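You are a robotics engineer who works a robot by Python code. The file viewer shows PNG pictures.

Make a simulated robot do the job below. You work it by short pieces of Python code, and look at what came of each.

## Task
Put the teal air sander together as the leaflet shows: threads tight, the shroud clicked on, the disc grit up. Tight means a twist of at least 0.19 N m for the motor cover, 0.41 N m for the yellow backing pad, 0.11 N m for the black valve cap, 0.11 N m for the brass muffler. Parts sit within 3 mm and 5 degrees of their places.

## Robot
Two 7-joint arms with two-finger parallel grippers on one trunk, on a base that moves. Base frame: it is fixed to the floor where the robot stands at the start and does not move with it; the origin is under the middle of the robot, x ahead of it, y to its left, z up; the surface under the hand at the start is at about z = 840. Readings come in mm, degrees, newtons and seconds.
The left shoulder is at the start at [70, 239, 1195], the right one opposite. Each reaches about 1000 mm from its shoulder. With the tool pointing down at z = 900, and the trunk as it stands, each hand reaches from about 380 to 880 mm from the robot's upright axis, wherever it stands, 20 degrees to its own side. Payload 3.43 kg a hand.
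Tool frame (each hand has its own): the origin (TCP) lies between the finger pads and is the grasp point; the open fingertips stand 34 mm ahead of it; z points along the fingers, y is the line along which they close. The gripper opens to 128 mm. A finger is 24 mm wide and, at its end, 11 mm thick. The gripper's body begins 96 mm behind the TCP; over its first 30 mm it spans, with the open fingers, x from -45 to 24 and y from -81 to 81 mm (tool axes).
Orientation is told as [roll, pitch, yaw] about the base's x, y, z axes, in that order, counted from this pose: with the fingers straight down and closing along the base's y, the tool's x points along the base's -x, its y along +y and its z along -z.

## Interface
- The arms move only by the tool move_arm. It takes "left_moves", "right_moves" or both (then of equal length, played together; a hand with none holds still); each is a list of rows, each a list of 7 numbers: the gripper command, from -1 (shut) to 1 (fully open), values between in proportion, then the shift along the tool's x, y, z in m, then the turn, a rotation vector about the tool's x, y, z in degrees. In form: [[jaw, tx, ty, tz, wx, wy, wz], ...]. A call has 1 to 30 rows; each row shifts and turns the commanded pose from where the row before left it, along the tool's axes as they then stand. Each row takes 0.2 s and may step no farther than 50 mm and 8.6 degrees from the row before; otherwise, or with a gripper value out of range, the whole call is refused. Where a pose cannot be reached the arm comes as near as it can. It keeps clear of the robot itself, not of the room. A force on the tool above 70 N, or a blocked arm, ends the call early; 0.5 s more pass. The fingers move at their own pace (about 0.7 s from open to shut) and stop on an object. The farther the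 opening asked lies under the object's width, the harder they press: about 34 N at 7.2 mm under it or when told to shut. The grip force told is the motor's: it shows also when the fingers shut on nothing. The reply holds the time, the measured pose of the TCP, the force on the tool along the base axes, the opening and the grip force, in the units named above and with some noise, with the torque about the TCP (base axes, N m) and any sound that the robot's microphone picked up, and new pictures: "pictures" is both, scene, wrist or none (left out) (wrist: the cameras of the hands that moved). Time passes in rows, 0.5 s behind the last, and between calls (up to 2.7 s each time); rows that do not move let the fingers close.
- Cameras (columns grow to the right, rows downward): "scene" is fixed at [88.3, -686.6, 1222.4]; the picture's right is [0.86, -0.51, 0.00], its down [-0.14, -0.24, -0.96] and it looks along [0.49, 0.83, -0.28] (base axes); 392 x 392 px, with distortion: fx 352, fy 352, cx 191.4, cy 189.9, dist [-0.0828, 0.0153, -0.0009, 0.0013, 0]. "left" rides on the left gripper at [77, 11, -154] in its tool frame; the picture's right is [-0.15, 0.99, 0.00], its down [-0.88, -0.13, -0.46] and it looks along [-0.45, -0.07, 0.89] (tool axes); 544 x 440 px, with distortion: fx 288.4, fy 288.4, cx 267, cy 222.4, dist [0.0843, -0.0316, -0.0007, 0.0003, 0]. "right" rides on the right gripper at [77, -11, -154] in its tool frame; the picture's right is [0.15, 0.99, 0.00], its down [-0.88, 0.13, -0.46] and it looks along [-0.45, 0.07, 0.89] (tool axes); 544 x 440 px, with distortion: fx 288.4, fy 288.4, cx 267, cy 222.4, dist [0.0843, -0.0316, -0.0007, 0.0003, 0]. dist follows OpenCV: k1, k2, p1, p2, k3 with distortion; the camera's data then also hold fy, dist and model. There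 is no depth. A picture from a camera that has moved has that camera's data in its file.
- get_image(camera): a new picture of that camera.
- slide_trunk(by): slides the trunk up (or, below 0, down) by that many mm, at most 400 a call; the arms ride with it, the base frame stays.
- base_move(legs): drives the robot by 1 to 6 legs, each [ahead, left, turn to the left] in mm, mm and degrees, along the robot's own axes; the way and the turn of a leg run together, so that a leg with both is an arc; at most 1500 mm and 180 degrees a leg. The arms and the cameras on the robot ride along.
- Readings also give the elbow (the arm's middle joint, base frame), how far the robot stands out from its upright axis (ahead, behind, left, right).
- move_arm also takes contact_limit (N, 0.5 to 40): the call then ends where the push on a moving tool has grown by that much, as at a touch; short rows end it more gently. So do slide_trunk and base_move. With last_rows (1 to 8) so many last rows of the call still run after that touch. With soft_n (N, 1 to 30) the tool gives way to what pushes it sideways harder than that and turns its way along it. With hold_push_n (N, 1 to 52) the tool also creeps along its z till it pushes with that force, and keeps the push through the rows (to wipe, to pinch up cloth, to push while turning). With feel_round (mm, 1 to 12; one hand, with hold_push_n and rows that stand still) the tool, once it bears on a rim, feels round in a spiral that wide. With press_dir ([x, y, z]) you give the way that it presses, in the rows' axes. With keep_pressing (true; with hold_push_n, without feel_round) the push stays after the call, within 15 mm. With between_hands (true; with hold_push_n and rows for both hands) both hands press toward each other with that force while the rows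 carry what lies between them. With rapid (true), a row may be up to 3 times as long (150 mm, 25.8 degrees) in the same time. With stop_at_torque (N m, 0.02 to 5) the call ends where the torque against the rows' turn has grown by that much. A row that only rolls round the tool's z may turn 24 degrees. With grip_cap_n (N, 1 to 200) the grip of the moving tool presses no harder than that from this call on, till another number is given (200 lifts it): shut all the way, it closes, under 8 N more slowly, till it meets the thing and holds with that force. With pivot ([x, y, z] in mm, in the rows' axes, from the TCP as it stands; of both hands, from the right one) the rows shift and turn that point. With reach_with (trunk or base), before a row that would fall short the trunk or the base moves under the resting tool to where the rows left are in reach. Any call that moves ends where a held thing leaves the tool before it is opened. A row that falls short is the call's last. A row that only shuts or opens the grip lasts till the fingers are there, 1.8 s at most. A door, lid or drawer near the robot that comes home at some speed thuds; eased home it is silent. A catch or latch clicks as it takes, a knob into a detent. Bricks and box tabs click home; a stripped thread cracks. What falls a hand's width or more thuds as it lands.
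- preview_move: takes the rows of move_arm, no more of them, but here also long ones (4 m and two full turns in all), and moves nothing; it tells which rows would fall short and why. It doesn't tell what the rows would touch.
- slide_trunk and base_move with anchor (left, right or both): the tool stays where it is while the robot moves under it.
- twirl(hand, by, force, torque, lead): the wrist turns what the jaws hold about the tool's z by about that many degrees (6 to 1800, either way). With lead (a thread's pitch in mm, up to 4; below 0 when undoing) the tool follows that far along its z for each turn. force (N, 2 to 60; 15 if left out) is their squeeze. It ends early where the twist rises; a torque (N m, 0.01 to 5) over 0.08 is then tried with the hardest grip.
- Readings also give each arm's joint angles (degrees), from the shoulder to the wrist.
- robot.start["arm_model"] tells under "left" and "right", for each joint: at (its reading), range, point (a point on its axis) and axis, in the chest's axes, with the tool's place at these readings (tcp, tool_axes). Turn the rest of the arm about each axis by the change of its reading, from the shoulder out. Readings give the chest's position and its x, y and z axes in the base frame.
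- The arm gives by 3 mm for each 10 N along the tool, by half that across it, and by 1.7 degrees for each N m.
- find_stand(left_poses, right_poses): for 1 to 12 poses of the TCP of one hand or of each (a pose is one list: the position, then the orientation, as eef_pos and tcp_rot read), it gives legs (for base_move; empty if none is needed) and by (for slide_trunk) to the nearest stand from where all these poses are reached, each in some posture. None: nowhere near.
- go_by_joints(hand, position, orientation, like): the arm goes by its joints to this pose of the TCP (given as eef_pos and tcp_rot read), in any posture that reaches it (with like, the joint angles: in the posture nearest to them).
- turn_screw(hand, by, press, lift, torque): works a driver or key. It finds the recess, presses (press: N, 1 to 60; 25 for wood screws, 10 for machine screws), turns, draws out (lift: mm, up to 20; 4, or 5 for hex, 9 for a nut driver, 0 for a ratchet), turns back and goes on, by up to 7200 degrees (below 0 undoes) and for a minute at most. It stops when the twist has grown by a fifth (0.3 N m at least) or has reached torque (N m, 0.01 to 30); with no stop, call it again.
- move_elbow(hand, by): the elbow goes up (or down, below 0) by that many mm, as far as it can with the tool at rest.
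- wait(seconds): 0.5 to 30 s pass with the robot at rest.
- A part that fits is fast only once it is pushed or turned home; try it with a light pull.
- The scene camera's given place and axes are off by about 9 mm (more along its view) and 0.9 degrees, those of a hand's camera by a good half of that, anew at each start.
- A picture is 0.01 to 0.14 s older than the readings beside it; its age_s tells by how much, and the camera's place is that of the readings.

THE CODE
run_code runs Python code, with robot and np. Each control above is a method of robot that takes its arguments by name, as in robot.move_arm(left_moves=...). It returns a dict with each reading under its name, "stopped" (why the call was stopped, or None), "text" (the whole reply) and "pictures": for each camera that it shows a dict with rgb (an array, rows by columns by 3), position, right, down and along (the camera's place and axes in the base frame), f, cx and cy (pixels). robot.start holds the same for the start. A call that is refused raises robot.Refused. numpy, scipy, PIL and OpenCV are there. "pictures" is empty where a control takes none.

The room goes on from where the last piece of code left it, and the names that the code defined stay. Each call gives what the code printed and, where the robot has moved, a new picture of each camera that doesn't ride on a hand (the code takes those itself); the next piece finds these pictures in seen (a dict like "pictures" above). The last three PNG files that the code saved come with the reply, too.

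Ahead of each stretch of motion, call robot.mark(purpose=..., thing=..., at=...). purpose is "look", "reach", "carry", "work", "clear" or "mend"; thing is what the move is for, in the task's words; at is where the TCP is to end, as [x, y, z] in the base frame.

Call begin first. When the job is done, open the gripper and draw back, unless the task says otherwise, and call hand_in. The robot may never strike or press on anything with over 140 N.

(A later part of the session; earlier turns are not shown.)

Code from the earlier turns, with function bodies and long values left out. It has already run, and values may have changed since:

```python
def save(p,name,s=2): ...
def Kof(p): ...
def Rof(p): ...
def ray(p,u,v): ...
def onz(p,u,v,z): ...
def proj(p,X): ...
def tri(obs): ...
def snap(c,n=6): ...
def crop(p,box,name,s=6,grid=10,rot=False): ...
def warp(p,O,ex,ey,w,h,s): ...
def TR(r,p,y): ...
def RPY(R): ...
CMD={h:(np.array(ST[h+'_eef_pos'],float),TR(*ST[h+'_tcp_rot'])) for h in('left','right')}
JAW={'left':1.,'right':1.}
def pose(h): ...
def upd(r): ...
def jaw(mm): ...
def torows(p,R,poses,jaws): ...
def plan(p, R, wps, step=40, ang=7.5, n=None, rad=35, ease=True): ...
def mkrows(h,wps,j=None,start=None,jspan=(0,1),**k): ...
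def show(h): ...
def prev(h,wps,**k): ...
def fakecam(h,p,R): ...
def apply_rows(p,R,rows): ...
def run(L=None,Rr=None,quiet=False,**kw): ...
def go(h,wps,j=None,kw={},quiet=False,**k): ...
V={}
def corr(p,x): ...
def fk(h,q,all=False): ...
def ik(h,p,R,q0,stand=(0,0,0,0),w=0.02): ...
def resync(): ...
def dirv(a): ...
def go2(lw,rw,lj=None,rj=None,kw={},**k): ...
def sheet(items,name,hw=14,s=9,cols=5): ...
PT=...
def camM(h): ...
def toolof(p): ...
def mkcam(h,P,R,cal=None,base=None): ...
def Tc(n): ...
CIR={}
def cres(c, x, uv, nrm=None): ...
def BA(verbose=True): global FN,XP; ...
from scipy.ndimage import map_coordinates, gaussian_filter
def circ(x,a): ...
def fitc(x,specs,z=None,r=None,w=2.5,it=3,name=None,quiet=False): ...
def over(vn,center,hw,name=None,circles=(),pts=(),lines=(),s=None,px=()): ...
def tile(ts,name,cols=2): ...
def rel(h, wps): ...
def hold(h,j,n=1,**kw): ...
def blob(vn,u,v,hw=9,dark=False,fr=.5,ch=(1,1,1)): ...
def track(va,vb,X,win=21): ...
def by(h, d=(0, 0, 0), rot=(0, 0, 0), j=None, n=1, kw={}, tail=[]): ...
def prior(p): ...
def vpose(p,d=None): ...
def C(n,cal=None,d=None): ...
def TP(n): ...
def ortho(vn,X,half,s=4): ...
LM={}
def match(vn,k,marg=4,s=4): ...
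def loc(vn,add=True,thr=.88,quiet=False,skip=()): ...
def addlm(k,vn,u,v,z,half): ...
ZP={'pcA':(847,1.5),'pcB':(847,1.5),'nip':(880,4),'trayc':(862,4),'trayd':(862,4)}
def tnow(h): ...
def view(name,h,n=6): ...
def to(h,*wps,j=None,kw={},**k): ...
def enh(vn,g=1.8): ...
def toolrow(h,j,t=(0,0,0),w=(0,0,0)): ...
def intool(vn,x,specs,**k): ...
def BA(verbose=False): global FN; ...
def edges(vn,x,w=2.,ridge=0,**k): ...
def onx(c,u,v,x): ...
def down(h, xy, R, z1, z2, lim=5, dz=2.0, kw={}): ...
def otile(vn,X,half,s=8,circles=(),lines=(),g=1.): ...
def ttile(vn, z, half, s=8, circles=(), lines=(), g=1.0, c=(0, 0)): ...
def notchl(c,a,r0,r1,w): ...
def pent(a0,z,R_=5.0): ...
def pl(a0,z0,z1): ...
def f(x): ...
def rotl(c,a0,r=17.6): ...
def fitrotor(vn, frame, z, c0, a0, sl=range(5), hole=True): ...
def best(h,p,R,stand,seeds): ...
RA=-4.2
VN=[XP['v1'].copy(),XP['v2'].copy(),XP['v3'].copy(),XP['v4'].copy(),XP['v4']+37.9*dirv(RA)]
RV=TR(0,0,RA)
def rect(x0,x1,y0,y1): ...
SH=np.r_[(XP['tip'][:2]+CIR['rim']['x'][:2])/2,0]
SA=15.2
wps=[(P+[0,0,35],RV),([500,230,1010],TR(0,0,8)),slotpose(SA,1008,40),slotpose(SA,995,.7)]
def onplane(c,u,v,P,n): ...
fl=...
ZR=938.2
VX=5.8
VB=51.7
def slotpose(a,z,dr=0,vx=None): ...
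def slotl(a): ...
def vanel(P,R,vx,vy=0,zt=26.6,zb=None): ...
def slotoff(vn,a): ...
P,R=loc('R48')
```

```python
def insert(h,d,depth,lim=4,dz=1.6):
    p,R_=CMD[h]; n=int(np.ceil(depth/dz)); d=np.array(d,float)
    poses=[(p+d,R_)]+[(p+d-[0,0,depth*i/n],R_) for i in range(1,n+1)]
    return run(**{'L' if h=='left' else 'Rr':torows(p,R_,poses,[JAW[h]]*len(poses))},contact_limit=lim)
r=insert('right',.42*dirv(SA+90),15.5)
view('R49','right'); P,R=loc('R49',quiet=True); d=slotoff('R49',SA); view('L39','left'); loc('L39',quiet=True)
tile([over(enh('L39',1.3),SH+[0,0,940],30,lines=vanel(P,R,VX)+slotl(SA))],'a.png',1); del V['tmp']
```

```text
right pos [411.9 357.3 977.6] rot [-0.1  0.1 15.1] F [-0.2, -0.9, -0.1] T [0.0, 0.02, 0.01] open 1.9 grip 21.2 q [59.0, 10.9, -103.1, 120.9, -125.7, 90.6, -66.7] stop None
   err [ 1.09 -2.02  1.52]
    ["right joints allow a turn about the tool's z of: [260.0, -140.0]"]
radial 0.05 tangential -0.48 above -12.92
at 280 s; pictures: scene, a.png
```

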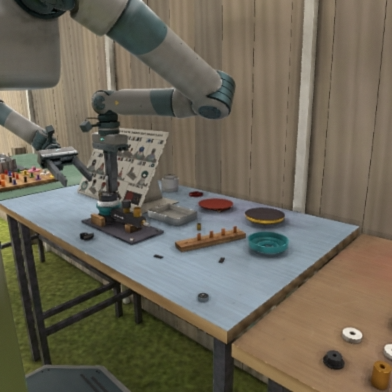

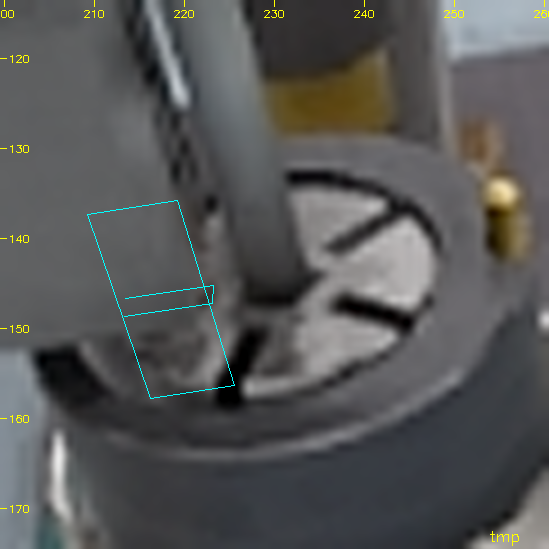

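```python
def fetch_vane(k,a,vias,vn):
    P,R=tnow('right'); p,R_=CMD['right']; tgt=VN[k]+6.3*dirv(RA)+[0,0,26.5]
    robot.mark(purpose='reach',thing=f'vane {k+1}',at=tgt.round().tolist())
    pre=torows(p,R_,[(p,R_),(p+[0,0,1],R_)],[jaw(9),jaw(9)])
    w=rel('right',[(P+[0,0,22]+6*dirv(a),R)]+vias+[(tgt+[0,0,38],RV),(tgt,RV)])
    j0=JAW['right']; JAW['right']=jaw(9); rows=pre+mkrows('right',w,jaw(13),start=(p+[0,0,1],R_),jspan=(.3,.7),step=40,ang=8.2,rad=14); JAW['right']=j0
    t=robot.preview_move(right_moves=rows[:30])['text']; print(len(rows),t)
    assert t.startswith('every') and len(rows)<=30
    run(Rr=rows); view(vn,'right'); P,R=loc(vn); t=R.T@(VN[k]-P); print('vane in tool',t)
    ln='L'+vn; view(ln,'left'); loc(ln,quiet=True,add=False)
    tile([ttile(vn,t[2],14,s=20,c=(7,0),lines=[rect(t[0]-5,t[0]+5,t[1]-1.3,t[1]+1.3)],g=1.5),over(enh(ln,1.3),SH+[0,0,940],30)],'a.png'); del V['tmp']
    return t
t=fetch_vane(1,SA,[([470,320,1010],TR(0,0,10))],'R50')
```

```text
14 every row is in reach
right pos [550.9  61.6 900.1] rot [ 0.1 -0.2 -3.7] F [0.3, 0.9, 0.0] T [0.01, -0.01, -0.01] open 12.6 grip 0.1 q [55.5, 55.4, -104.6, 119.9, -132.0, 65.7, -84.4] stop None
   err [-0.06 -0.98  1.29]
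    ["right joints allow a turn about the tool's z of: [320.0, -110.0]"]
R50 d [ 0.36 -0.06  0.86 -0.04  0.   -0.03] {'boltA': [-0.0, 0.3], 'dv': [-0.0, 0.3], 'rk1': [0.8, -1.5], 'rk2': [-0.2, 0.0], 'spacer': [-0.1, -0.1]}
    R50 pose [551.17  61.68 901.62] [-0.01 -0.19 -3.86] n 5
vane in tool [ 5.88  0.27 28.4 ]
at 285 s; pictures: scene, a.png
```

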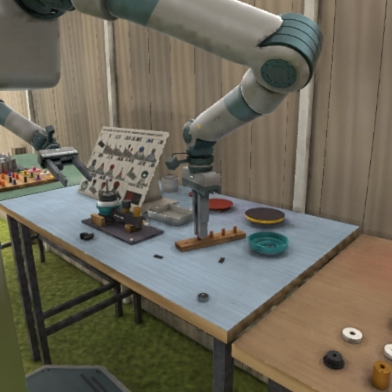

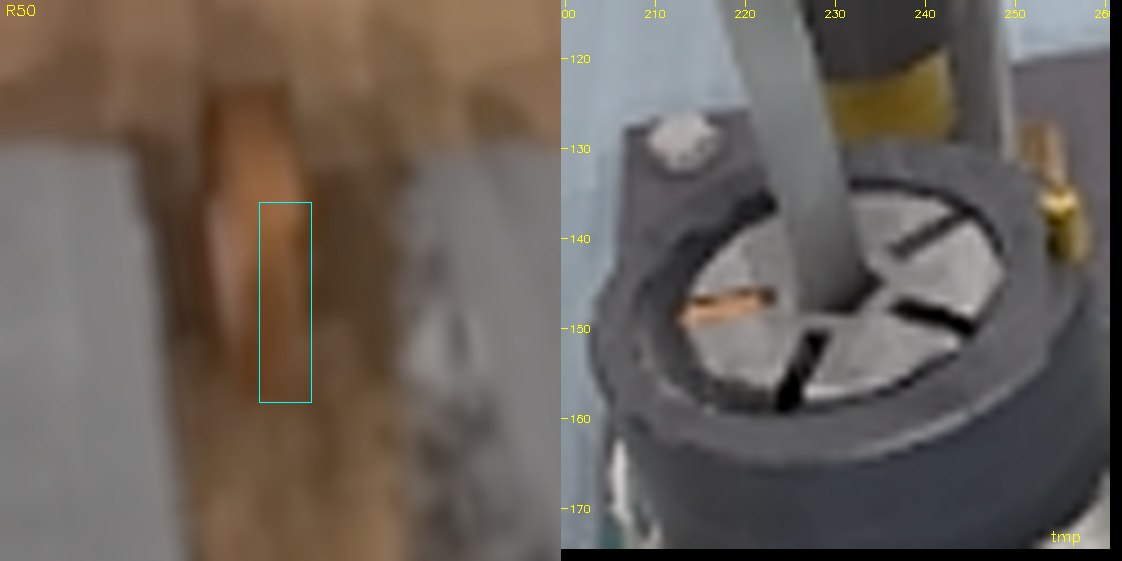

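```python
LM.pop('rk1')
def slotpose(a,z,dr=0,vx=None): return (SH+(13.3+(VX if vx is None else vx)+dr)*dirv(a)+[0,0,z],TR(0,0,a))
def carry_vane(k,t,a,vias,vn,vx=None):
    global VX,VB
    dz=t[2]-26.8; r=run(Rr=([toolrow('right',JAW['right'],(0,0,dz))] if abs(dz)>.8 else [])+[toolrow('right',-1)],grip_cap_n=20)
    VX=(t[0]-.3) if vx is None else vx; VB=(26.8 if abs(dz)>.8 else t[2])+25.1
    view(vn+'g','right'); P,R=loc(vn+'g',quiet=True,add=False)
    robot.mark(purpose='carry',thing=f'vane {k+1}',at=slotpose(a,977)[0].round().tolist())
    w=rel('right',[(P+[0,0,35],R)]+vias+[slotpose(a,1002,22),slotpose(a,ZR+VB+3.5,.5)])
    rows=mkrows('right',w,step=40,ang=8.2,rad=16); tx=robot.preview_move(right_moves=rows[:30])['text']; print(len(rows),tx)
    assert tx.startswith('every') and len(rows)<=30
    run(Rr=rows); view(vn,'right'); P,R=loc(vn); d=slotoff(vn,a); ln='L'+vn; view(ln,'left'); loc(ln,quiet=True,add=False)
    tile([over(enh(vn+'g',1.5),(273,185),25),over(enh(vn,1.3),(273,163),40,lines=sum([slotl(SA+72*k) for k in range(5)],[]),pts=[XP['tip'],XP['pin']],circles=[[SH[0],SH[1],ZR,17.7]]),over(enh(ln,1.3),SH+[0,0,945],30,lines=vanel(P,R,VX)+slotl(a))],'a.png',3); del V['tmp']
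    return d
d=carry_vane(1,t,87.2,[([490,270,1005],TR(0,0,45)),([440,385,1008],TR(0,0,75))],'R51')
```

```text
right pos [549.7  62.5 898.7] rot [ 0.   0.1 -3.9] F [0.2, 0.2, 0.0] T [0.02, 0.05, 0.01] open 1.8 grip 21.1 q [55.4, 55.2, -104.6, 119.6, -131.9, 65.7, -84.5] stop None
   err [-1.27 -0.08  1.48]
    ["right joints allow a turn about the tool's z of: [320.0, -110.0]"]
14 every row is in reach
right pos [395.3 373.4 990.4] rot [-0.3  0.  86.9] F [-0.3, -0.6, 0.7] T [-0.03, -0.04, 0.0] open 1.8 grip 21.0 q [69.8, 4.3, -112.5, 121.7, -120.3, 82.0, -128.3] stop None
   err [ 1.38 -1.15 -0.65]
    ["right joints allow a turn about the tool's z of: [320.0, -70.0]"]
R51 d [-0.8  -0.22 -0.03 -0.    0.01  0.04] {'boltD': [-0.0, -0.3], 'boltC': [0.1, 0.2]}
    R51 pose [394.42 373.45 990.81] [-0.31 -0.02 87.  ] n 2
radial 0.69 tangential -0.97 above 0.71
at 291 s; pictures: scene, a.png
```

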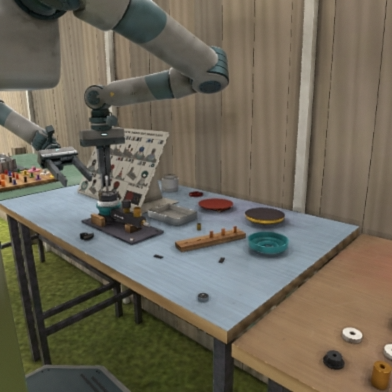

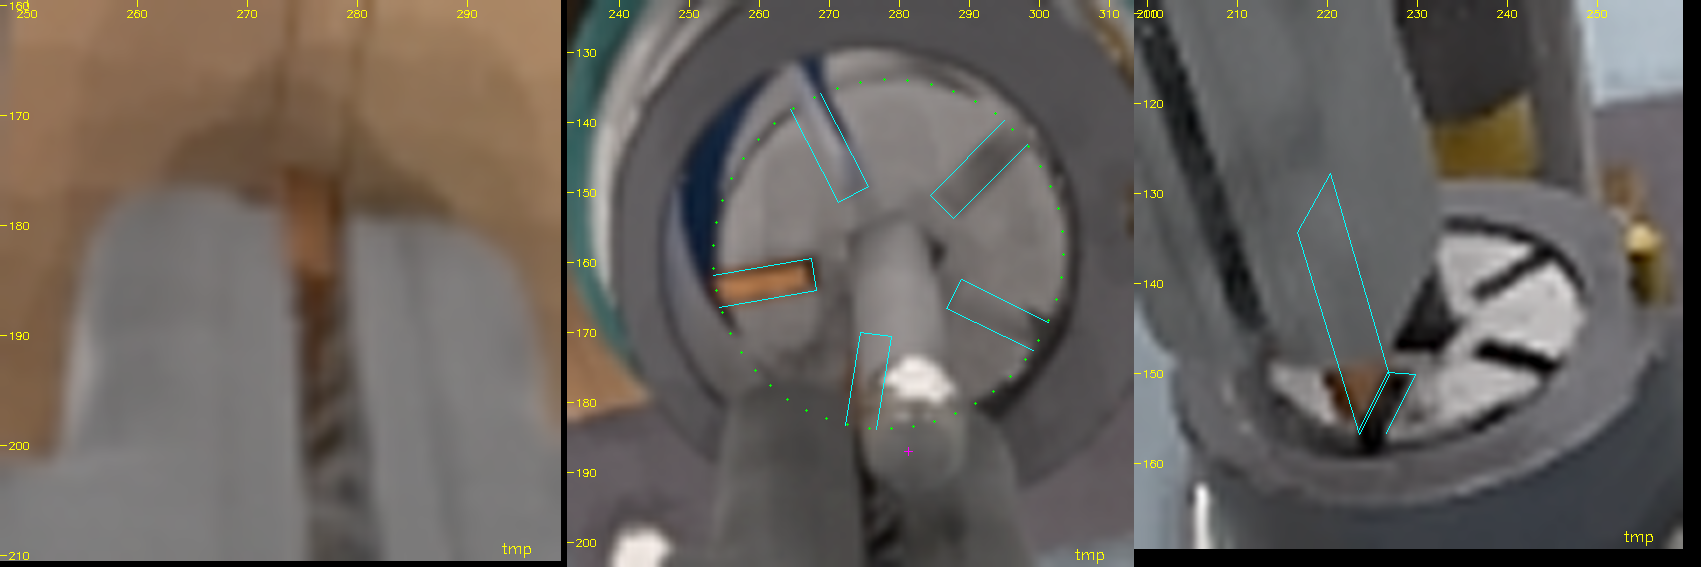

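```python
PT['pin']['R51']=blob('R51',*proj(C('R51'),XP['pin'])[0],5,ch=(1,1,-2)); print(proj(C('R51'),XP['pin']),PT['pin']['R51']); del PT['pin']['R51']
addlm('vane1','R51',*proj(C('R51'),SH+13.7*dirv(SA)+[0,0,ZR])[0],ZR,5.5); ZP['vane1']=(ZR,.3)
a=87.2
r=by('right',1.1*dirv(a+90)-.6*dirv(a)+[0,0,.7])
view('R52','right'); P,R=loc('R52'); d=slotoff('R52',a); view('L40','left'); loc('L40',quiet=True,add=False)
tile([over(enh('R52',1.3),(273,163),40,lines=sum([slotl(SA+72*k) for k in range(5)],[]),pts=[XP['tip'],XP['pin']]),over(enh('L40',1.3),SH+[0,0,940],20,lines=vanel(P,R,VX)+slotl(a))],'a.png',2); del V['tmp']
```

```text
[[317.55 154.44]] (np.float64(317.1301639344262), np.float64(154.3216393442623))
right pos [393.2 373.  991.9] rot [-0.4  0.1 87. ] F [-0.4, 0.3, -0.2] T [0.02, 0.02, 0.02] open 1.8 grip 21.3 q [69.8, 4.2, -112.5, 121.8, -120.3, 82.1, -128.0] stop None
   err [ 0.4  -1.01  0.15]
    ["right joints allow a turn about the tool's z of: [320.0, -70.0]"]
R52 d [-0.02  0.03 -0.1  -0.01  0.02  0.01] {'boltD': [-0.0, 0.0], 'boltC': [0.2, -0.0], 'vane1': [-0.1, 0.0]}
    R52 pose [393.24 373.17 992.17] [-0.39  0.05 87.03] n 3
radial 0.29 tangential 0.12 above 2.08
at 291 s; pictures: scene, a.png
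```

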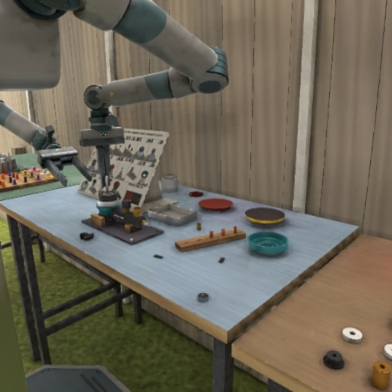

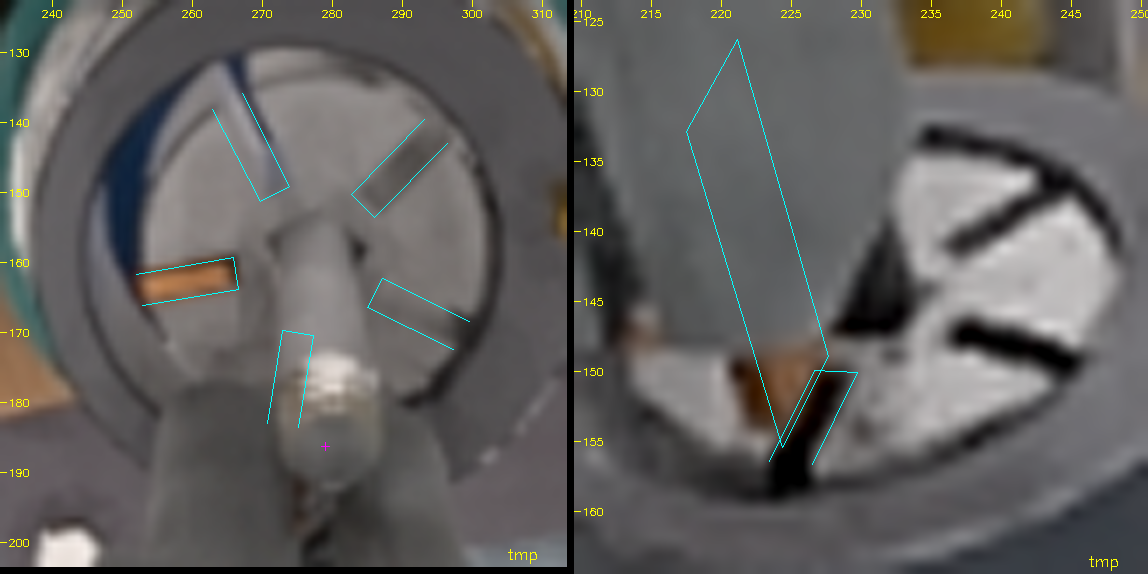

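```python
r=insert('right',-.2*dirv(a),16)
view('R53','right'); P,R=loc('R53',quiet=True); d=slotoff('R53',a)
```

```text
right pos [393.6 374.2 978.7] rot [-0.3  0.  87.1] F [0.0, -0.1, -0.7] T [0.01, 0.0, -0.02] open 1.8 grip 20.8 q [68.6, 4.1, -113.6, 120.3, -121.7, 81.2, -128.7] stop None
   err [0.81 0.39 2.95]
    ["right joints allow a turn about the tool's z of: [330.0, -70.0]"]
radial 1.34 tangential 0.59 above -12.91
at 294 s; pictures: scene
```

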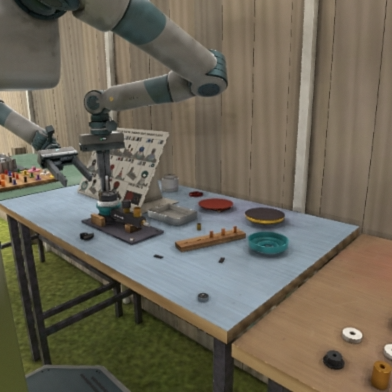

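```python
P,R=loc('R53',thr=.8); d=slotoff('R53',a)
tile([over(enh('R53',1.3),(273,163),45,lines=sum([slotl(SA+72*k) for k in range(5)],[]),pts=[XP['tip'],XP['pin']])],'a.png',1); del V['tmp']
```

```text
R53 d [-0.24 -0.08 -1.2  -0.05 -0.02  0.  ] {'boltD': [-0.3, -0.1], 'boltC': [0.2, -0.2], 'vane1': [0.1, 0.1]}
    R53 pose [392.9  374.19 977.2 ] [-0.33  0.   87.04] n 3
radial 1.34 tangential 0.56 above -12.90
at 294 s; pictures: a.png
```

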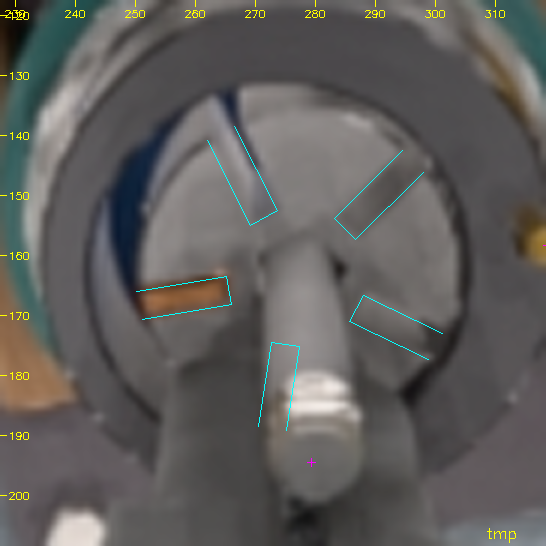

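```python
def fetch_vane(k,a,vias,vn,nudge=0.,op=9,tgt=None,Rt=None,j=13):
    P,R=tnow('right'); p,R_=CMD['right']; vane=tgt is None
    if vane: tgt=VN[k]+6.3*dirv(RA)+[0,0,26.5]; Rt=RV; robot.mark(purpose='reach',thing=f'vane {k+1}',at=tgt.round().tolist())
    q=p+nudge*dirv(a)
    pre=torows(p,R_,([(q,R_)]*2 if nudge else [])+[(q,R_),(q+[0,0,1],R_)],([-1]*2 if nudge else [])+[jaw(op),jaw(op)])
    w=rel('right',[(P+[0,0,24]+5*dirv(a),R)]+vias+([(tgt+[0,0,38],Rt)] if vane else [])+[(tgt,Rt)])
    j0=JAW['right']; JAW['right']=jaw(op); rows=pre+mkrows('right',w,jaw(j),start=(q+[0,0,1],R_),jspan=(.3,.7),step=40,ang=8.3,rad=14); JAW['right']=j0
    t=robot.preview_move(right_moves=rows[:30])['text']; print(len(rows),t)
    assert t.startswith('every')
    if len(rows)>30: run(Rr=rows[:len(pre)+1],quiet=True); rows=rows[len(pre)+1:]
    run(Rr=rows); view(vn,'right'); P,R=loc(vn); ln='L'+vn; view(ln,'left'); loc(ln,quiet=True,add=False)
    if not vane: return
    t=R.T@(VN[k]-P); print('vane in tool',t)
    tile([ttile(vn,t[2],14,s=20,c=(7,0),lines=[rect(t[0]-5,t[0]+5,t[1]-1.3,t[1]+1.3)],g=1.5),over(enh(ln,1.3),SH+[0,0,940],30)],'a.png'); del V['tmp']
    return t
t=fetch_vane(2,87.2,[([440,385,1010],TR(0,0,72)),([510,260,1000],TR(0,0,40))],'R54',nudge=-1.3)
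```

```text
18 every row is in reach
right pos [589.5  57.7 898.8] rot [ 0.   0.  -4.2] F [0.2, -0.1, 0.3] T [0.01, 0.01, 0.03] open 12.9 grip 0.1 q [57.4, 55.0, -103.6, 114.3, -127.2, 63.5, -90.1] stop None
   err [ 0.7  -1.3   0.55]
    ["right joints allow a turn about the tool's z of: [320.0, -100.0]"]
R54 d [ 0.26 -0.51  0.61 -0.03  0.    0.1 ] {'dv': [-0.1, 0.1], 'spacer': [0.1, -0.1]}
    R54 pose [589.08  56.46 899.22] [-0.04  0.02 -4.14] n 2
vane in tool [ 6.67  2.93 26.02]
at 299 s; pictures: scene, a.png
```

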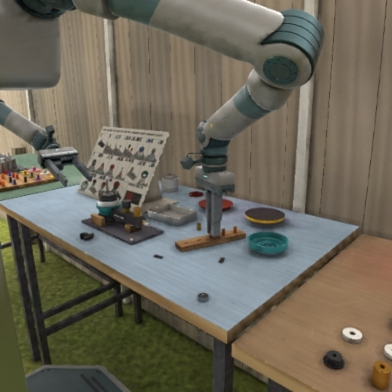

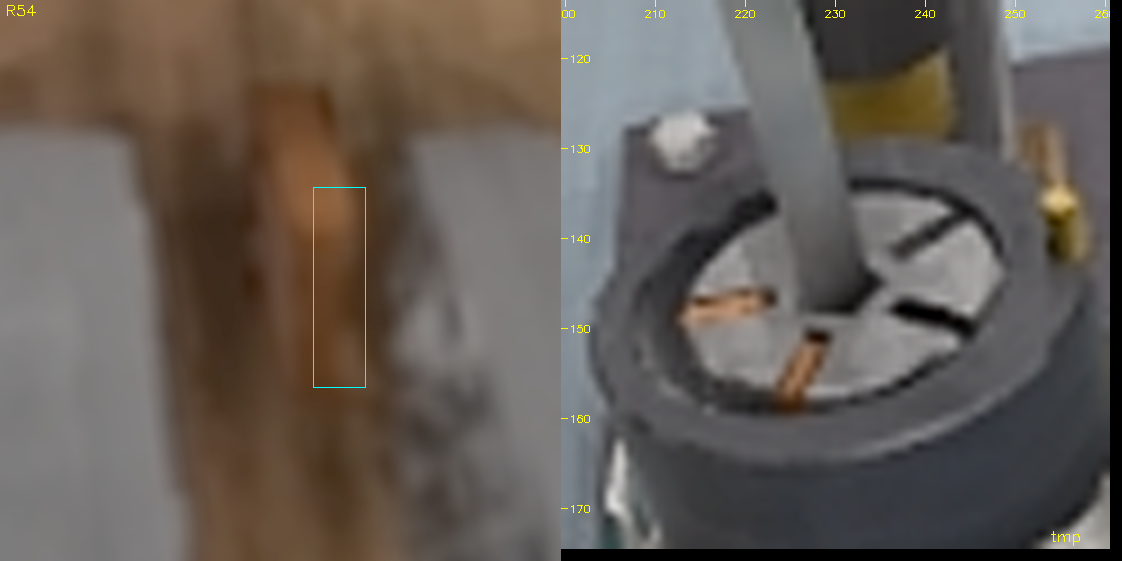

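```python
def carry_vane(k,t,a,vias,vn,vx,dy=0.,dx=0.):
    global VX,VB
    dz=t[2]-26.8; dz=dz if abs(dz)>1 else 0
    r=run(Rr=([toolrow('right',JAW['right'],(dx,dy,dz))] if dz or dy or dx else [])+[toolrow('right',-1)],grip_cap_n=20)
    VX=vx-dx; VB=t[2]-dz+24.8
    view(vn+'g','right'); P,R=loc(vn+'g',quiet=True,add=False)
    robot.mark(purpose='carry',thing=f'vane {k+1}',at=slotpose(a,977)[0].round().tolist())
    w=rel('right',[(P+[0,0,35],R)]+vias+[slotpose(a,1006,22),slotpose(a,ZR+VB+(4.5 if k==2 else 5.5),.3)])
    rows=mkrows('right',w,step=40,ang=8.3,rad=16); tx=robot.preview_move(right_moves=rows[:30])['text']; print(len(rows),tx)
    assert tx.startswith('every')
    if len(rows)>30: run(Rr=rows[:2],quiet=True); rows=rows[2:]
    run(Rr=rows); view(vn,'right'); P,R=loc(vn,thr=.85); d=slotoff(vn,a); ln='L'+vn; view(ln,'left'); loc(ln,quiet=True,add=False)
    tile([ttile(vn+'g',26.5,14,s=20,c=(7,0),g=1.5),over(enh(vn,1.3),(273,163),40,lines=sum([slotl(SA+72*k) for k in range(5)],[]),pts=[XP['tip'],XP['pin']],circles=[[SH[0],SH[1],ZR,17.7]]),over(enh(ln,1.3),SH+[0,0,945],30,lines=vanel(P,R,VX)+slotl(a))],'a.png',3); del V['tmp']
    return d
a=-56.8
d=carry_vane(2,t,a,[([490,220,1005],TR(0,0,-35))],'R55',5.4,dy=2.4)
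```

```text
right pos [589.5  60.8 899.9] rot [-0.1  0.1 -4.2] F [0.4, 0.7, 0.3] T [0.02, 0.0, -0.01] open 2.0 grip 20.8 q [57.5, 54.6, -103.5, 114.4, -126.9, 64.0, -89.9] stop None
   err [ 0.52 -0.59  1.64]
    ["right joints allow a turn about the tool's z of: [320.0, -100.0]"]
11 every row is in reach
right pos [404.  338.5 992. ] rot [  0.4   0.1 -56.8] F [0.3, 0.0, 0.4] T [0.0, 0.02, 0.03] open 2.0 grip 20.7 q [51.7, 13.8, -95.4, 125.8, -129.4, 99.9, 2.1] stop None
   err [ 0.7  -0.86  1.  ]
    ["right joints allow a turn about the tool's z of: [180.0, -220.0]"]
R55 d [-0.17 -0.11  0.1   0.07  0.01  0.03] {'boltB': [0.1, -0.2], 'boltD': [0.1, -0.1], 'boltC': [0.2, -0.1], 'blk': [-0.8, 0.7]}
    R55 pose [403.25 338.58 992.11] [  0.49   0.11 -56.81] n 4
radial -0.25 tangential 0.62 above 3.10
at 303 s; pictures: scene, a.png
```

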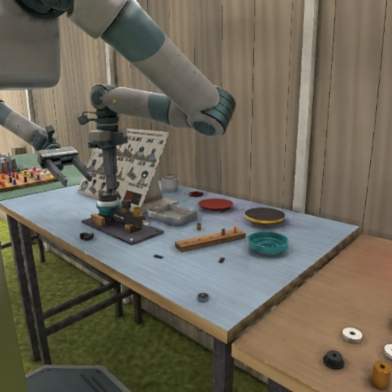

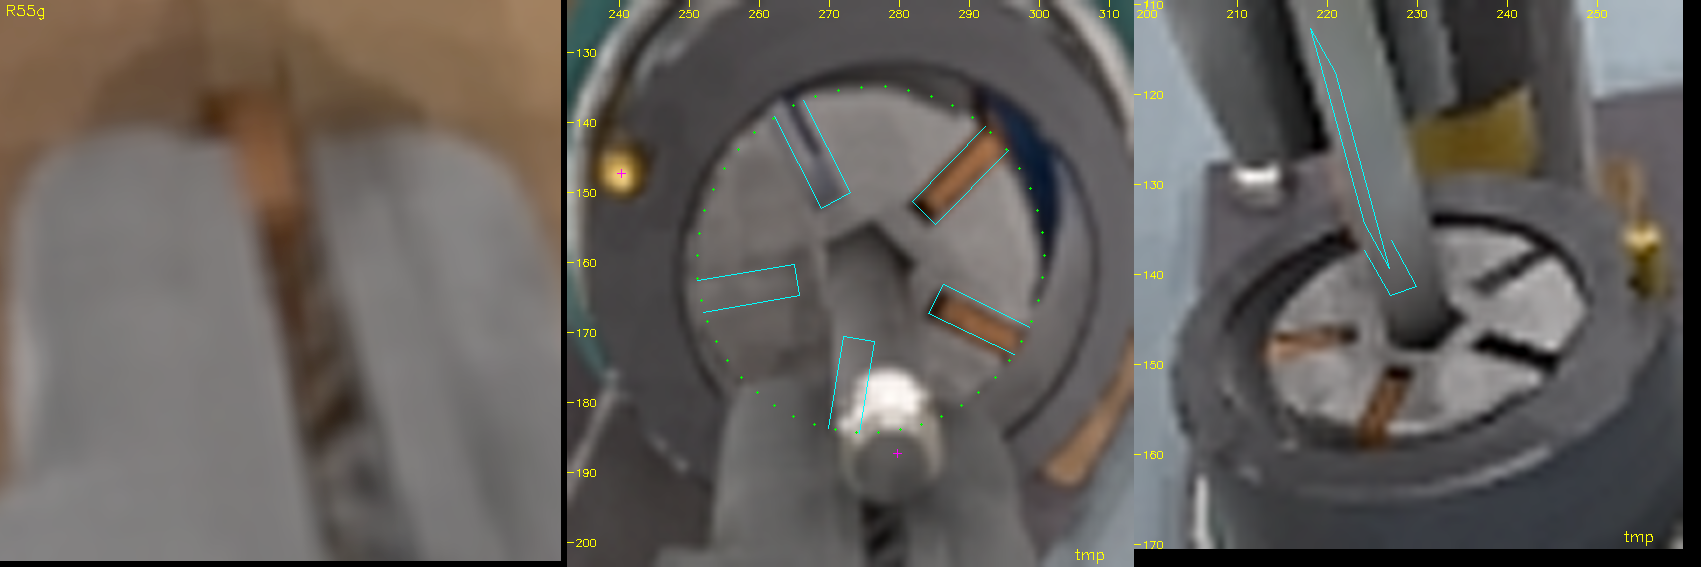

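```python
LM.pop('blk'); LM['pin'][0].append('R55'); PT['pin']['R55']=blob('R55',240.2,147.5,5,ch=(1,1,-2))
addlm('vane2','R55',*proj(C('R55'),SH+13.7*dirv(87.2)+[0,0,ZR])[0],ZR,5.5); ZP['vane2']=(ZR,.3)
def trim(a,dr,dt,dz,vn):
    by('right',dr*dirv(a)+dt*dirv(a+90)+[0,0,-dz])
    view(vn,'right'); P,R=loc(vn,thr=.85); d=slotoff(vn,a)
    tile([over(enh(vn,1.3),(273,163),40,lines=sum([slotl(SA+72*k) for k in range(5)],[]),pts=[XP['tip'],XP['pin']])],'a.png',1); del V['tmp']; return d
d=trim(a,.3,-.75,1.8,'R56')
```

```text
right pos [403.6 338.8 990.2] rot [  0.4   0.  -56.8] F [0.6, -0.1, 0.5] T [-0.02, 0.0, 0.01] open 2.0 grip 21.0 q [51.6, 13.8, -95.6, 125.7, -129.6, 99.7, 2.0] stop None
   err [0.76 0.1  1.  ]
    ["right joints allow a turn about the tool's z of: [180.0, -220.0]"]
R56 d [ 0.11 -0.17 -0.08  0.08  0.01  0.04] {'boltB': [0.3, -0.1], 'boltD': [-0.1, -0.2], 'boltC': [0.0, 0.0], 'vane2': [-0.1, 0.2]}
    R56 pose [402.9  338.8  990.22] [  0.42   0.09 -56.75] n 4
radial -0.60 tangential 0.38 above 1.20
at 304 s; pictures: scene, a.png
```

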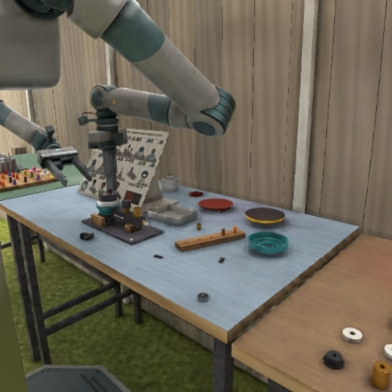

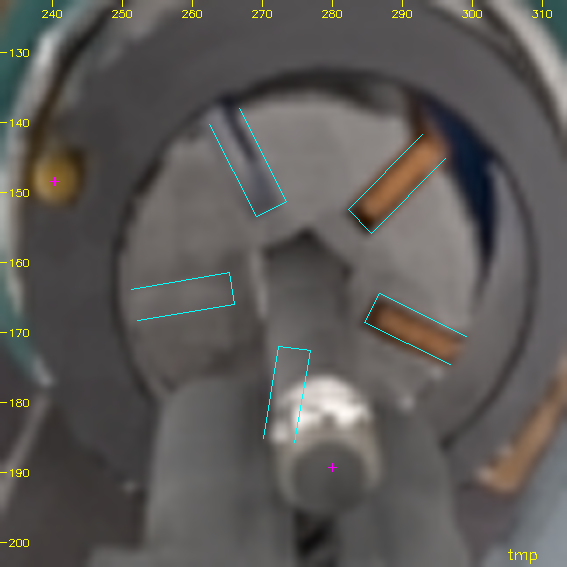

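```python
r=insert('right',.45*dirv(a)-.45*dirv(a+90),15)
view('R57','right'); P,R=loc('R57',thr=.85); d=slotoff('R57',a)
```

```text
right pos [403.8 338.  975.7] rot [  0.4   0.  -56.8] F [-0.6, 0.8, 0.1] T [0.02, 0.01, 0.01] open 2.0 grip 21.1 q [50.7, 14.3, -96.7, 124.4, -131.3, 98.2, 1.0] stop None
   err [ 1.09 -0.07  1.5 ]
    ["right joints allow a turn about the tool's z of: [190.0, -210.0]"]
R57 d [-0.34 -0.5   0.38  0.04 -0.05  0.08] {'boltB': [0.3, 0.1], 'boltD': [-0.1, -0.0], 'boltC': [0.2, 0.0], 'pin': [-0.1, -0.2], 'vane2': [-0.1, 0.2]}
    R57 pose [402.93 337.21 975.45] [  0.5    0.   -56.73] n 5
radial 0.82 tangential -0.40 above -13.58
at 307 s; pictures: scene
```

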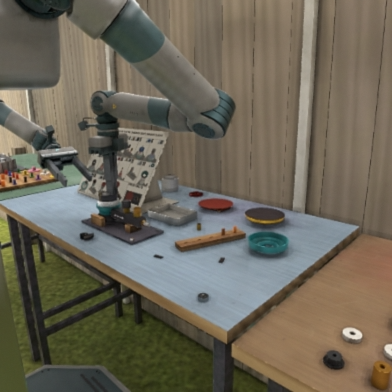

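```python
t=fetch_vane(3,a,[([500,220,1000],TR(0,0,-32))],'R58',nudge=-.8)
```

```text
16 every row is in reach
right pos [627.7  57.  899.9] rot [ 0.2  0.5 -4.4] F [-0.6, -0.6, -0.2] T [0.03, 0.0, -0.01] open 13.5 grip 0.0 q [61.7, 53.5, -106.0, 108.6, -121.6, 60.7, -94.6] stop None
   err [ 0.68 -0.17  1.45]
    ["right joints allow a turn about the tool's z of: [320.0, -90.0]"]
R58 d [-0.71 -1.17  0.4  -0.02  0.01  0.  ] {'dv': [-0.1, -0.0]}
    R58 pose [626.23  55.53 900.12] [ 0.14  0.37 -4.43] n 1
vane in tool [ 5.18  0.75 26.95]
at 311 s; pictures: scene, a.png
```

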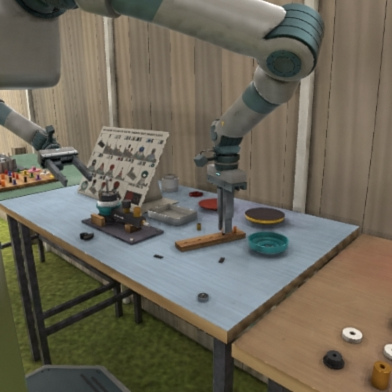

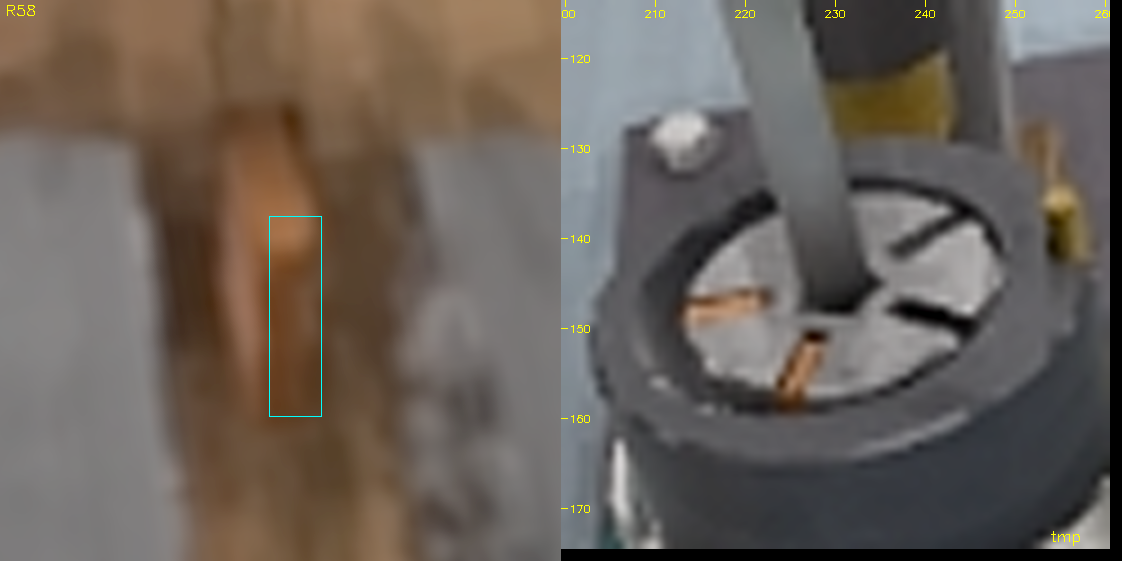

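```python
a=-128.8
d=carry_vane(3,t,a,[([500,180,1000],TR(0,0,-62)),([400,285,1010],TR(0,0,-110))],'R59',4.5,dy=.5,dx=-1.3)
```

```text
right pos [628.5  57.6 900.1] rot [ 0.1  0.6 -4.4] F [0.3, -0.5, 1.5] T [0.0, -0.02, 0.01] open 2.0 grip 20.9 q [61.8, 53.3, -105.9, 108.3, -121.2, 60.8, -94.9] stop None
   err [0.14 0.03 1.65]
    ["right joints allow a turn about the tool's z of: [320.0, -90.0]"]
18 every row is in reach
right pos [382.6 338.9 992.7] rot [   0.2   -0.1 -128.7] F [0.2, 0.3, 0.6] T [0.01, 0.0, 0.01] open 2.0 grip 21.0 q [53.5, 11.5, -99.0, 127.1, -128.4, 99.3, 79.1] stop None
   err [ 1.18 -0.86 -0.53]
    ["right joints allow a turn about the tool's z of: [110.0, -290.0]"]
R59 d [-0.46 -0.33  0.96 -0.03  0.02  0.02] {'boltA': [-0.1, -0.0], 'boltB': [0.1, 0.2], 'boltD': [0.2, 0.3], 'boltC': [-0.1, -0.3]}
    R59 pose [382.31 339.5  994.05] [   0.2    -0.1  -128.64] n 4
radial -1.14 tangential 0.90 above 4.09
at 317 s; pictures: scene, a.png
```

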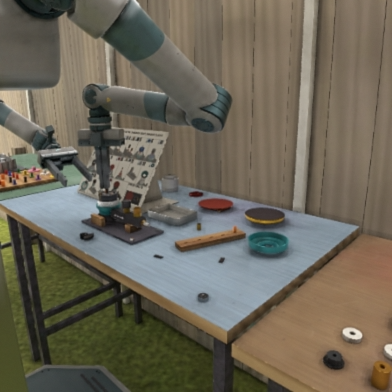

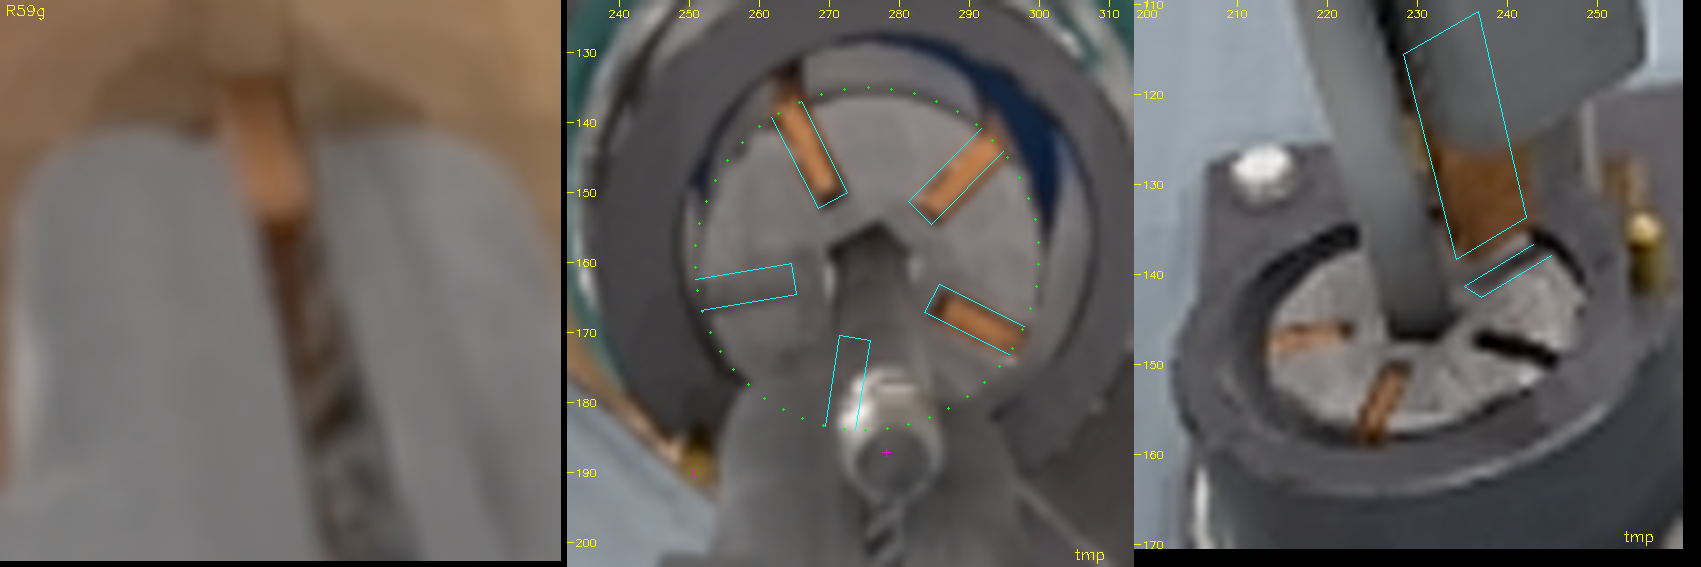

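```python
d=trim(a,.9,-.45,2.3,'R60')
def rotoff(vn,a,sl):
    x,sc=fitrotor2(vn,sl); P,R=TP(vn); b=P+R@[VX,-.1,VB]; d=b-(np.r_[x[:2],0]+13.3*dirv(a)); print('by the vanes: rotor',x,'radial %.2f tangential %.2f'%(d@dirv(a),d@dirv(a+90)))
def fitrotor2(vn,sl):
    cam=C(vn); im=V[vn]['rgb'].astype(float); img=gaussian_filter(im[...,0]-im[...,2],.5)
    def score(x):
        sc=0
        for k in sl:
            d=dirv(15.2+72*k); n=np.array([-d[1],d[0],0]); base=np.array([x[0],x[1],ZR])+np.linspace(10,16.3,12)[:,None]*d
            for o,w in((-2.2,-1),(-.7,1),(.7,1),(2.2,-1)):
                q=proj(cam,base+o*n); sc+=w*map_coordinates(img,[q[:,1],q[:,0]],order=3).mean()
        return -sc
    from scipy.optimize import minimize
    s=minimize(score,SH[:2],method='Nelder-Mead',options=dict(initial_simplex=SH[:2]+np.array([[0,0],[.6,0],[0,.6]]),xatol=.02,fatol=.01)); return s.x,-s.fun
rotoff('R59',a,[0,1,4]); rotoff('R60',a,[0,1,4]); print(fitrotor2('R57',[0,1]),fitrotor2('R56',[0,1]))
```

```text
right pos [381.5 338.9 990.7] rot [   0.2   -0.1 -128.7] F [-0.9, 0.1, -0.4] T [0.01, 0.0, 0.0] open 2.0 grip 21.1 q [53.3, 11.6, -99.2, 127.0, -128.7, 99.1, 78.9] stop None
   err [ 1.   -0.44 -0.23]
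    ["right joints allow a turn about the tool's z of: [110.0, -290.0]"]
R60 d [ 0.66  0.1   1.16 -0.02 -0.01  0.05] {'boltA': [-0.1, -0.1], 'boltB': [0.4, 0.2], 'boltD': [-0.1, -0.0], 'boltC': [-0.0, -0.0]}
    R60 pose [381.95 338.97 991.84] [   0.25   -0.13 -128.65] n 4
radial -0.48 tangential 1.00 above 1.87
by the vanes: rotor [392.97 353.46] radial -1.45 tangential 0.51
by the vanes: rotor [392.92 353.61] radial -0.70 tangential 0.73
(array([392.79, 353.58]), np.float64(198.21483559383387)) (array([392.87, 353.57]), np.float64(194.84542368516009))
at 318 s; pictures: scene, a.png
```

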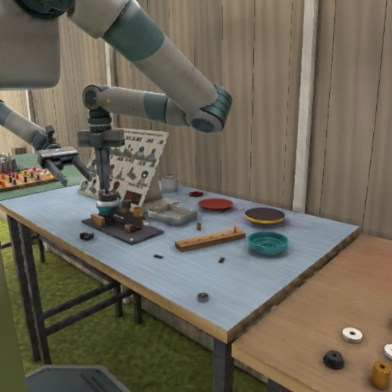

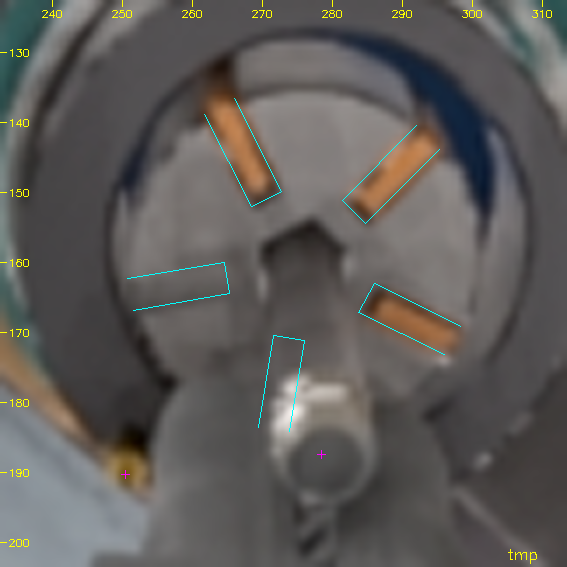

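```python
RC=np.array([392.9,353.57,0])
r=insert('right',.35*dirv(a)-.75*dirv(a+90),10.2)
view('R61','right'); P,R=loc('R61',thr=.85); d=slotoff('R61',a); rotoff('R61',a,[0,1,4])
```

```text
right pos [381.  339.9 982.2] rot [   0.2   -0.1 -128.7] F [-0.1, 0.3, 0.3] T [-0.05, -0.02, -0.03] open 2.0 grip 20.8 q [52.6, 11.8, -99.9, 126.1, -129.9, 98.3, 78.4] stop None
   err [1.3  0.36 1.47]
    ["right joints allow a turn about the tool's z of: [110.0, -290.0]"]
R61 d [ 0.08 -0.42  0.27 -0.04 -0.01  0.  ] {'boltA': [-0.2, 0.1], 'boltB': [0.2, 0.1], 'boltD': [0.3, -0.0], 'boltC': [-0.2, -0.1]}
    R61 pose [380.92 338.94 982.56] [   0.25   -0.18 -128.7 ] n 4
radial 0.24 tangential 0.21 above -7.41
by the vanes: rotor [392.97 353.58] radial 0.03 tangential -0.11
at 320 s; pictures: scene
```

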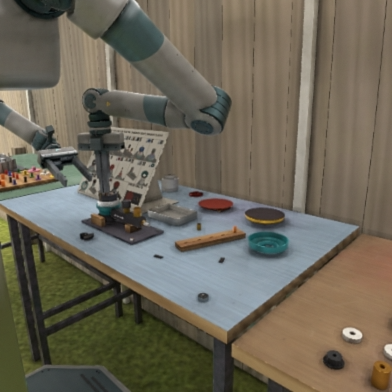

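```python
RA0,RV0=RA,RV; RA=RA0-180; RV=TR(0,0,RA)
t=fetch_vane(4,a,[([400,285,1012],TR(0,0,-138)),([540,160,990],TR(0,0,-165))],'R62')
```

```text
15 every row is in reach
right pos [650.6  52.5 899.6] rot [ -0.1   0.1 175.7] F [0.1, -0.2, 0.8] T [-0.04, 0.0, 0.01] open 13.6 grip 0.0 q [48.3, 53.9, -85.4, 104.8, -122.7, 68.6, 75.6] stop None
   err [-0.65 -2.55  1.73]
    ["right joints allow a turn about the tool's z of: [140.0, -270.0]"]
    R62 pose [650.72  52.57 899.45] [ -0.11   0.07 175.68] n 0
vane in tool [ 7.88 -1.96 26.26]
at 324 s; pictures: scene, a.png
```

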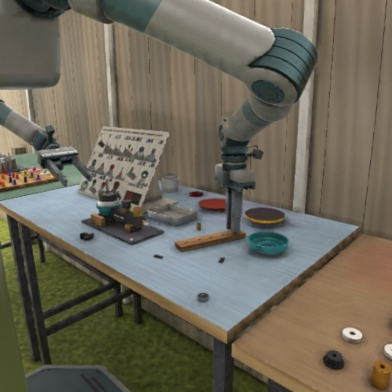

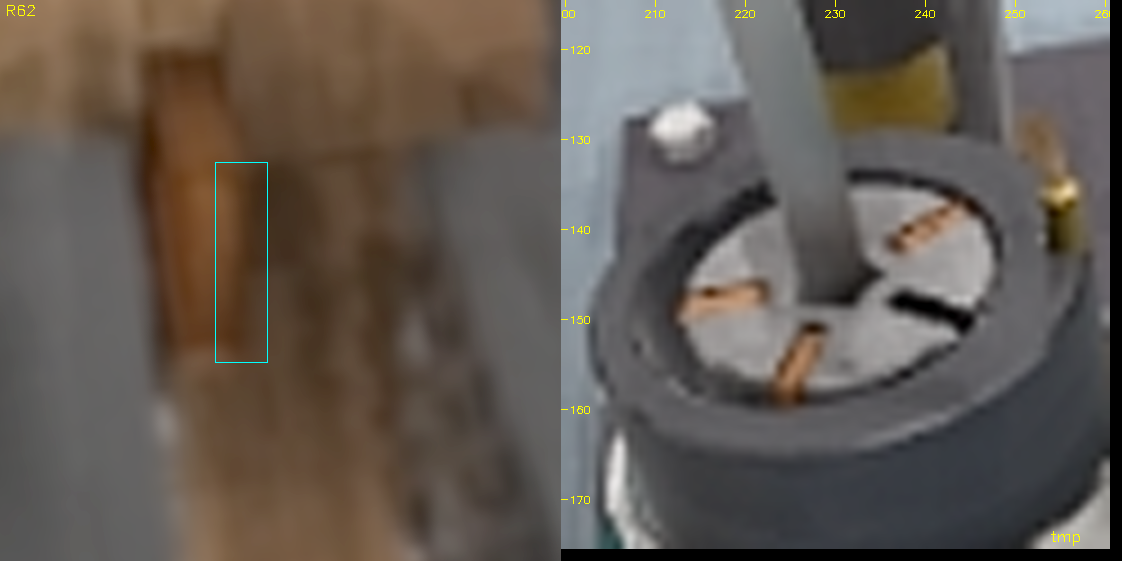

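```python
a=-200.8; SH0=SH.copy(); SH=RC.copy()
d=carry_vane(4,t,a,[([500,190,1000],TR(0,0,-190)),([365,300,1012],TR(0,0,-197)),([345,345,1012],TR(0,0,-200))],'R63',7.7,dy=-3.3,dx=1.7)
rotoff('R63',a,[0,3,4])
```

```text
right pos [653.6  56.3 898.8] rot [  0.    0.  175.7] F [0.9, 0.5, 2.3] T [0.01, -0.03, 0.01] open 1.8 grip 33.5 q [48.5, 53.3, -85.3, 104.4, -122.5, 69.1, 75.5] stop None
   err [ 0.41 -1.91  0.91]
    ["right joints allow a turn about the tool's z of: [140.0, -270.0]"]
15 every row is in reach
right pos [376.6 361.  993.9] rot [  0.   -0.2 159.5] F [0.0, 0.3, 1.2] T [0.01, 0.01, -0.02] open 2.1 grip 21.2 q [50.9, 8.8, -96.2, 124.5, -129.0, 101.5, 149.3] stop None
   err [ 1.88 -2.66  0.98]
    ["right joints allow a turn about the tool's z of: [30.0, -360.0]"]
R63 d [-0.48  0.3   0.57 -0.01 -0.03 -0.01] {'boltB': [0.2, -0.0], 'cw': [-0.4, -0.1], 'boltC': [-0.0, 0.0], 'vane2': [0.0, 0.1]}
    R63 pose [375.77 361.6  994.27] [ -0.    -0.25 159.41] n 4
radial -0.21 tangential -1.55 above 4.98
by the vanes: rotor [392.89 353.42] radial -0.16 tangential -1.69
at 329 s; pictures: scene, a.png
```

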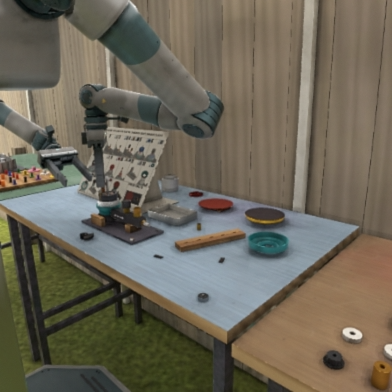

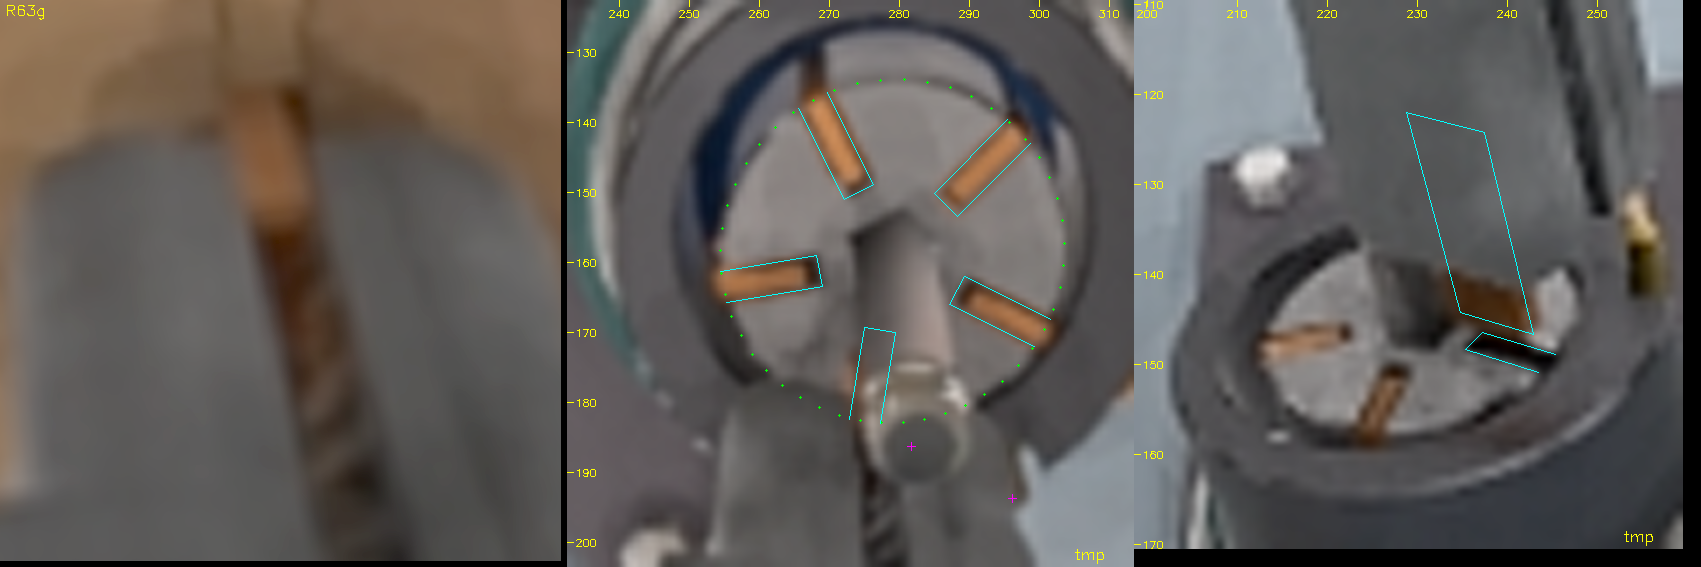

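```python
VX=5.5
d=trim(a,-.3,1.7,3,'R64'); rotoff('R64',a,[0,1,3,4])
```

```text
right pos [375.4 361.7 992.1] rot [  0.   -0.2 159.5] F [-0.2, -0.7, -1.2] T [-0.01, -0.02, 0.0] open 2.1 grip 21.3 q [50.8, 8.9, -96.5, 124.3, -129.3, 101.3, 149.1] stop None
   err [ 1.01 -0.27  2.18]
    ["right joints allow a turn about the tool's z of: [30.0, -360.0]"]
R64 d [ 0.2  -0.61 -0.05 -0.04 -0.06  0.02] {'boltB': [0.1, 0.0], 'cw': [-0.2, -0.3], 'boltC': [0.1, 0.0], 'vane2': [0.0, 0.1]}
    R64 pose [375.55 361.6  991.96] [ -0.01  -0.17 159.44] n 4
radial 0.43 tangential -1.47 above 2.68
by the vanes: rotor [392.72 353.45] radial 0.31 tangential -1.64
at 329 s; pictures: scene, a.png
```

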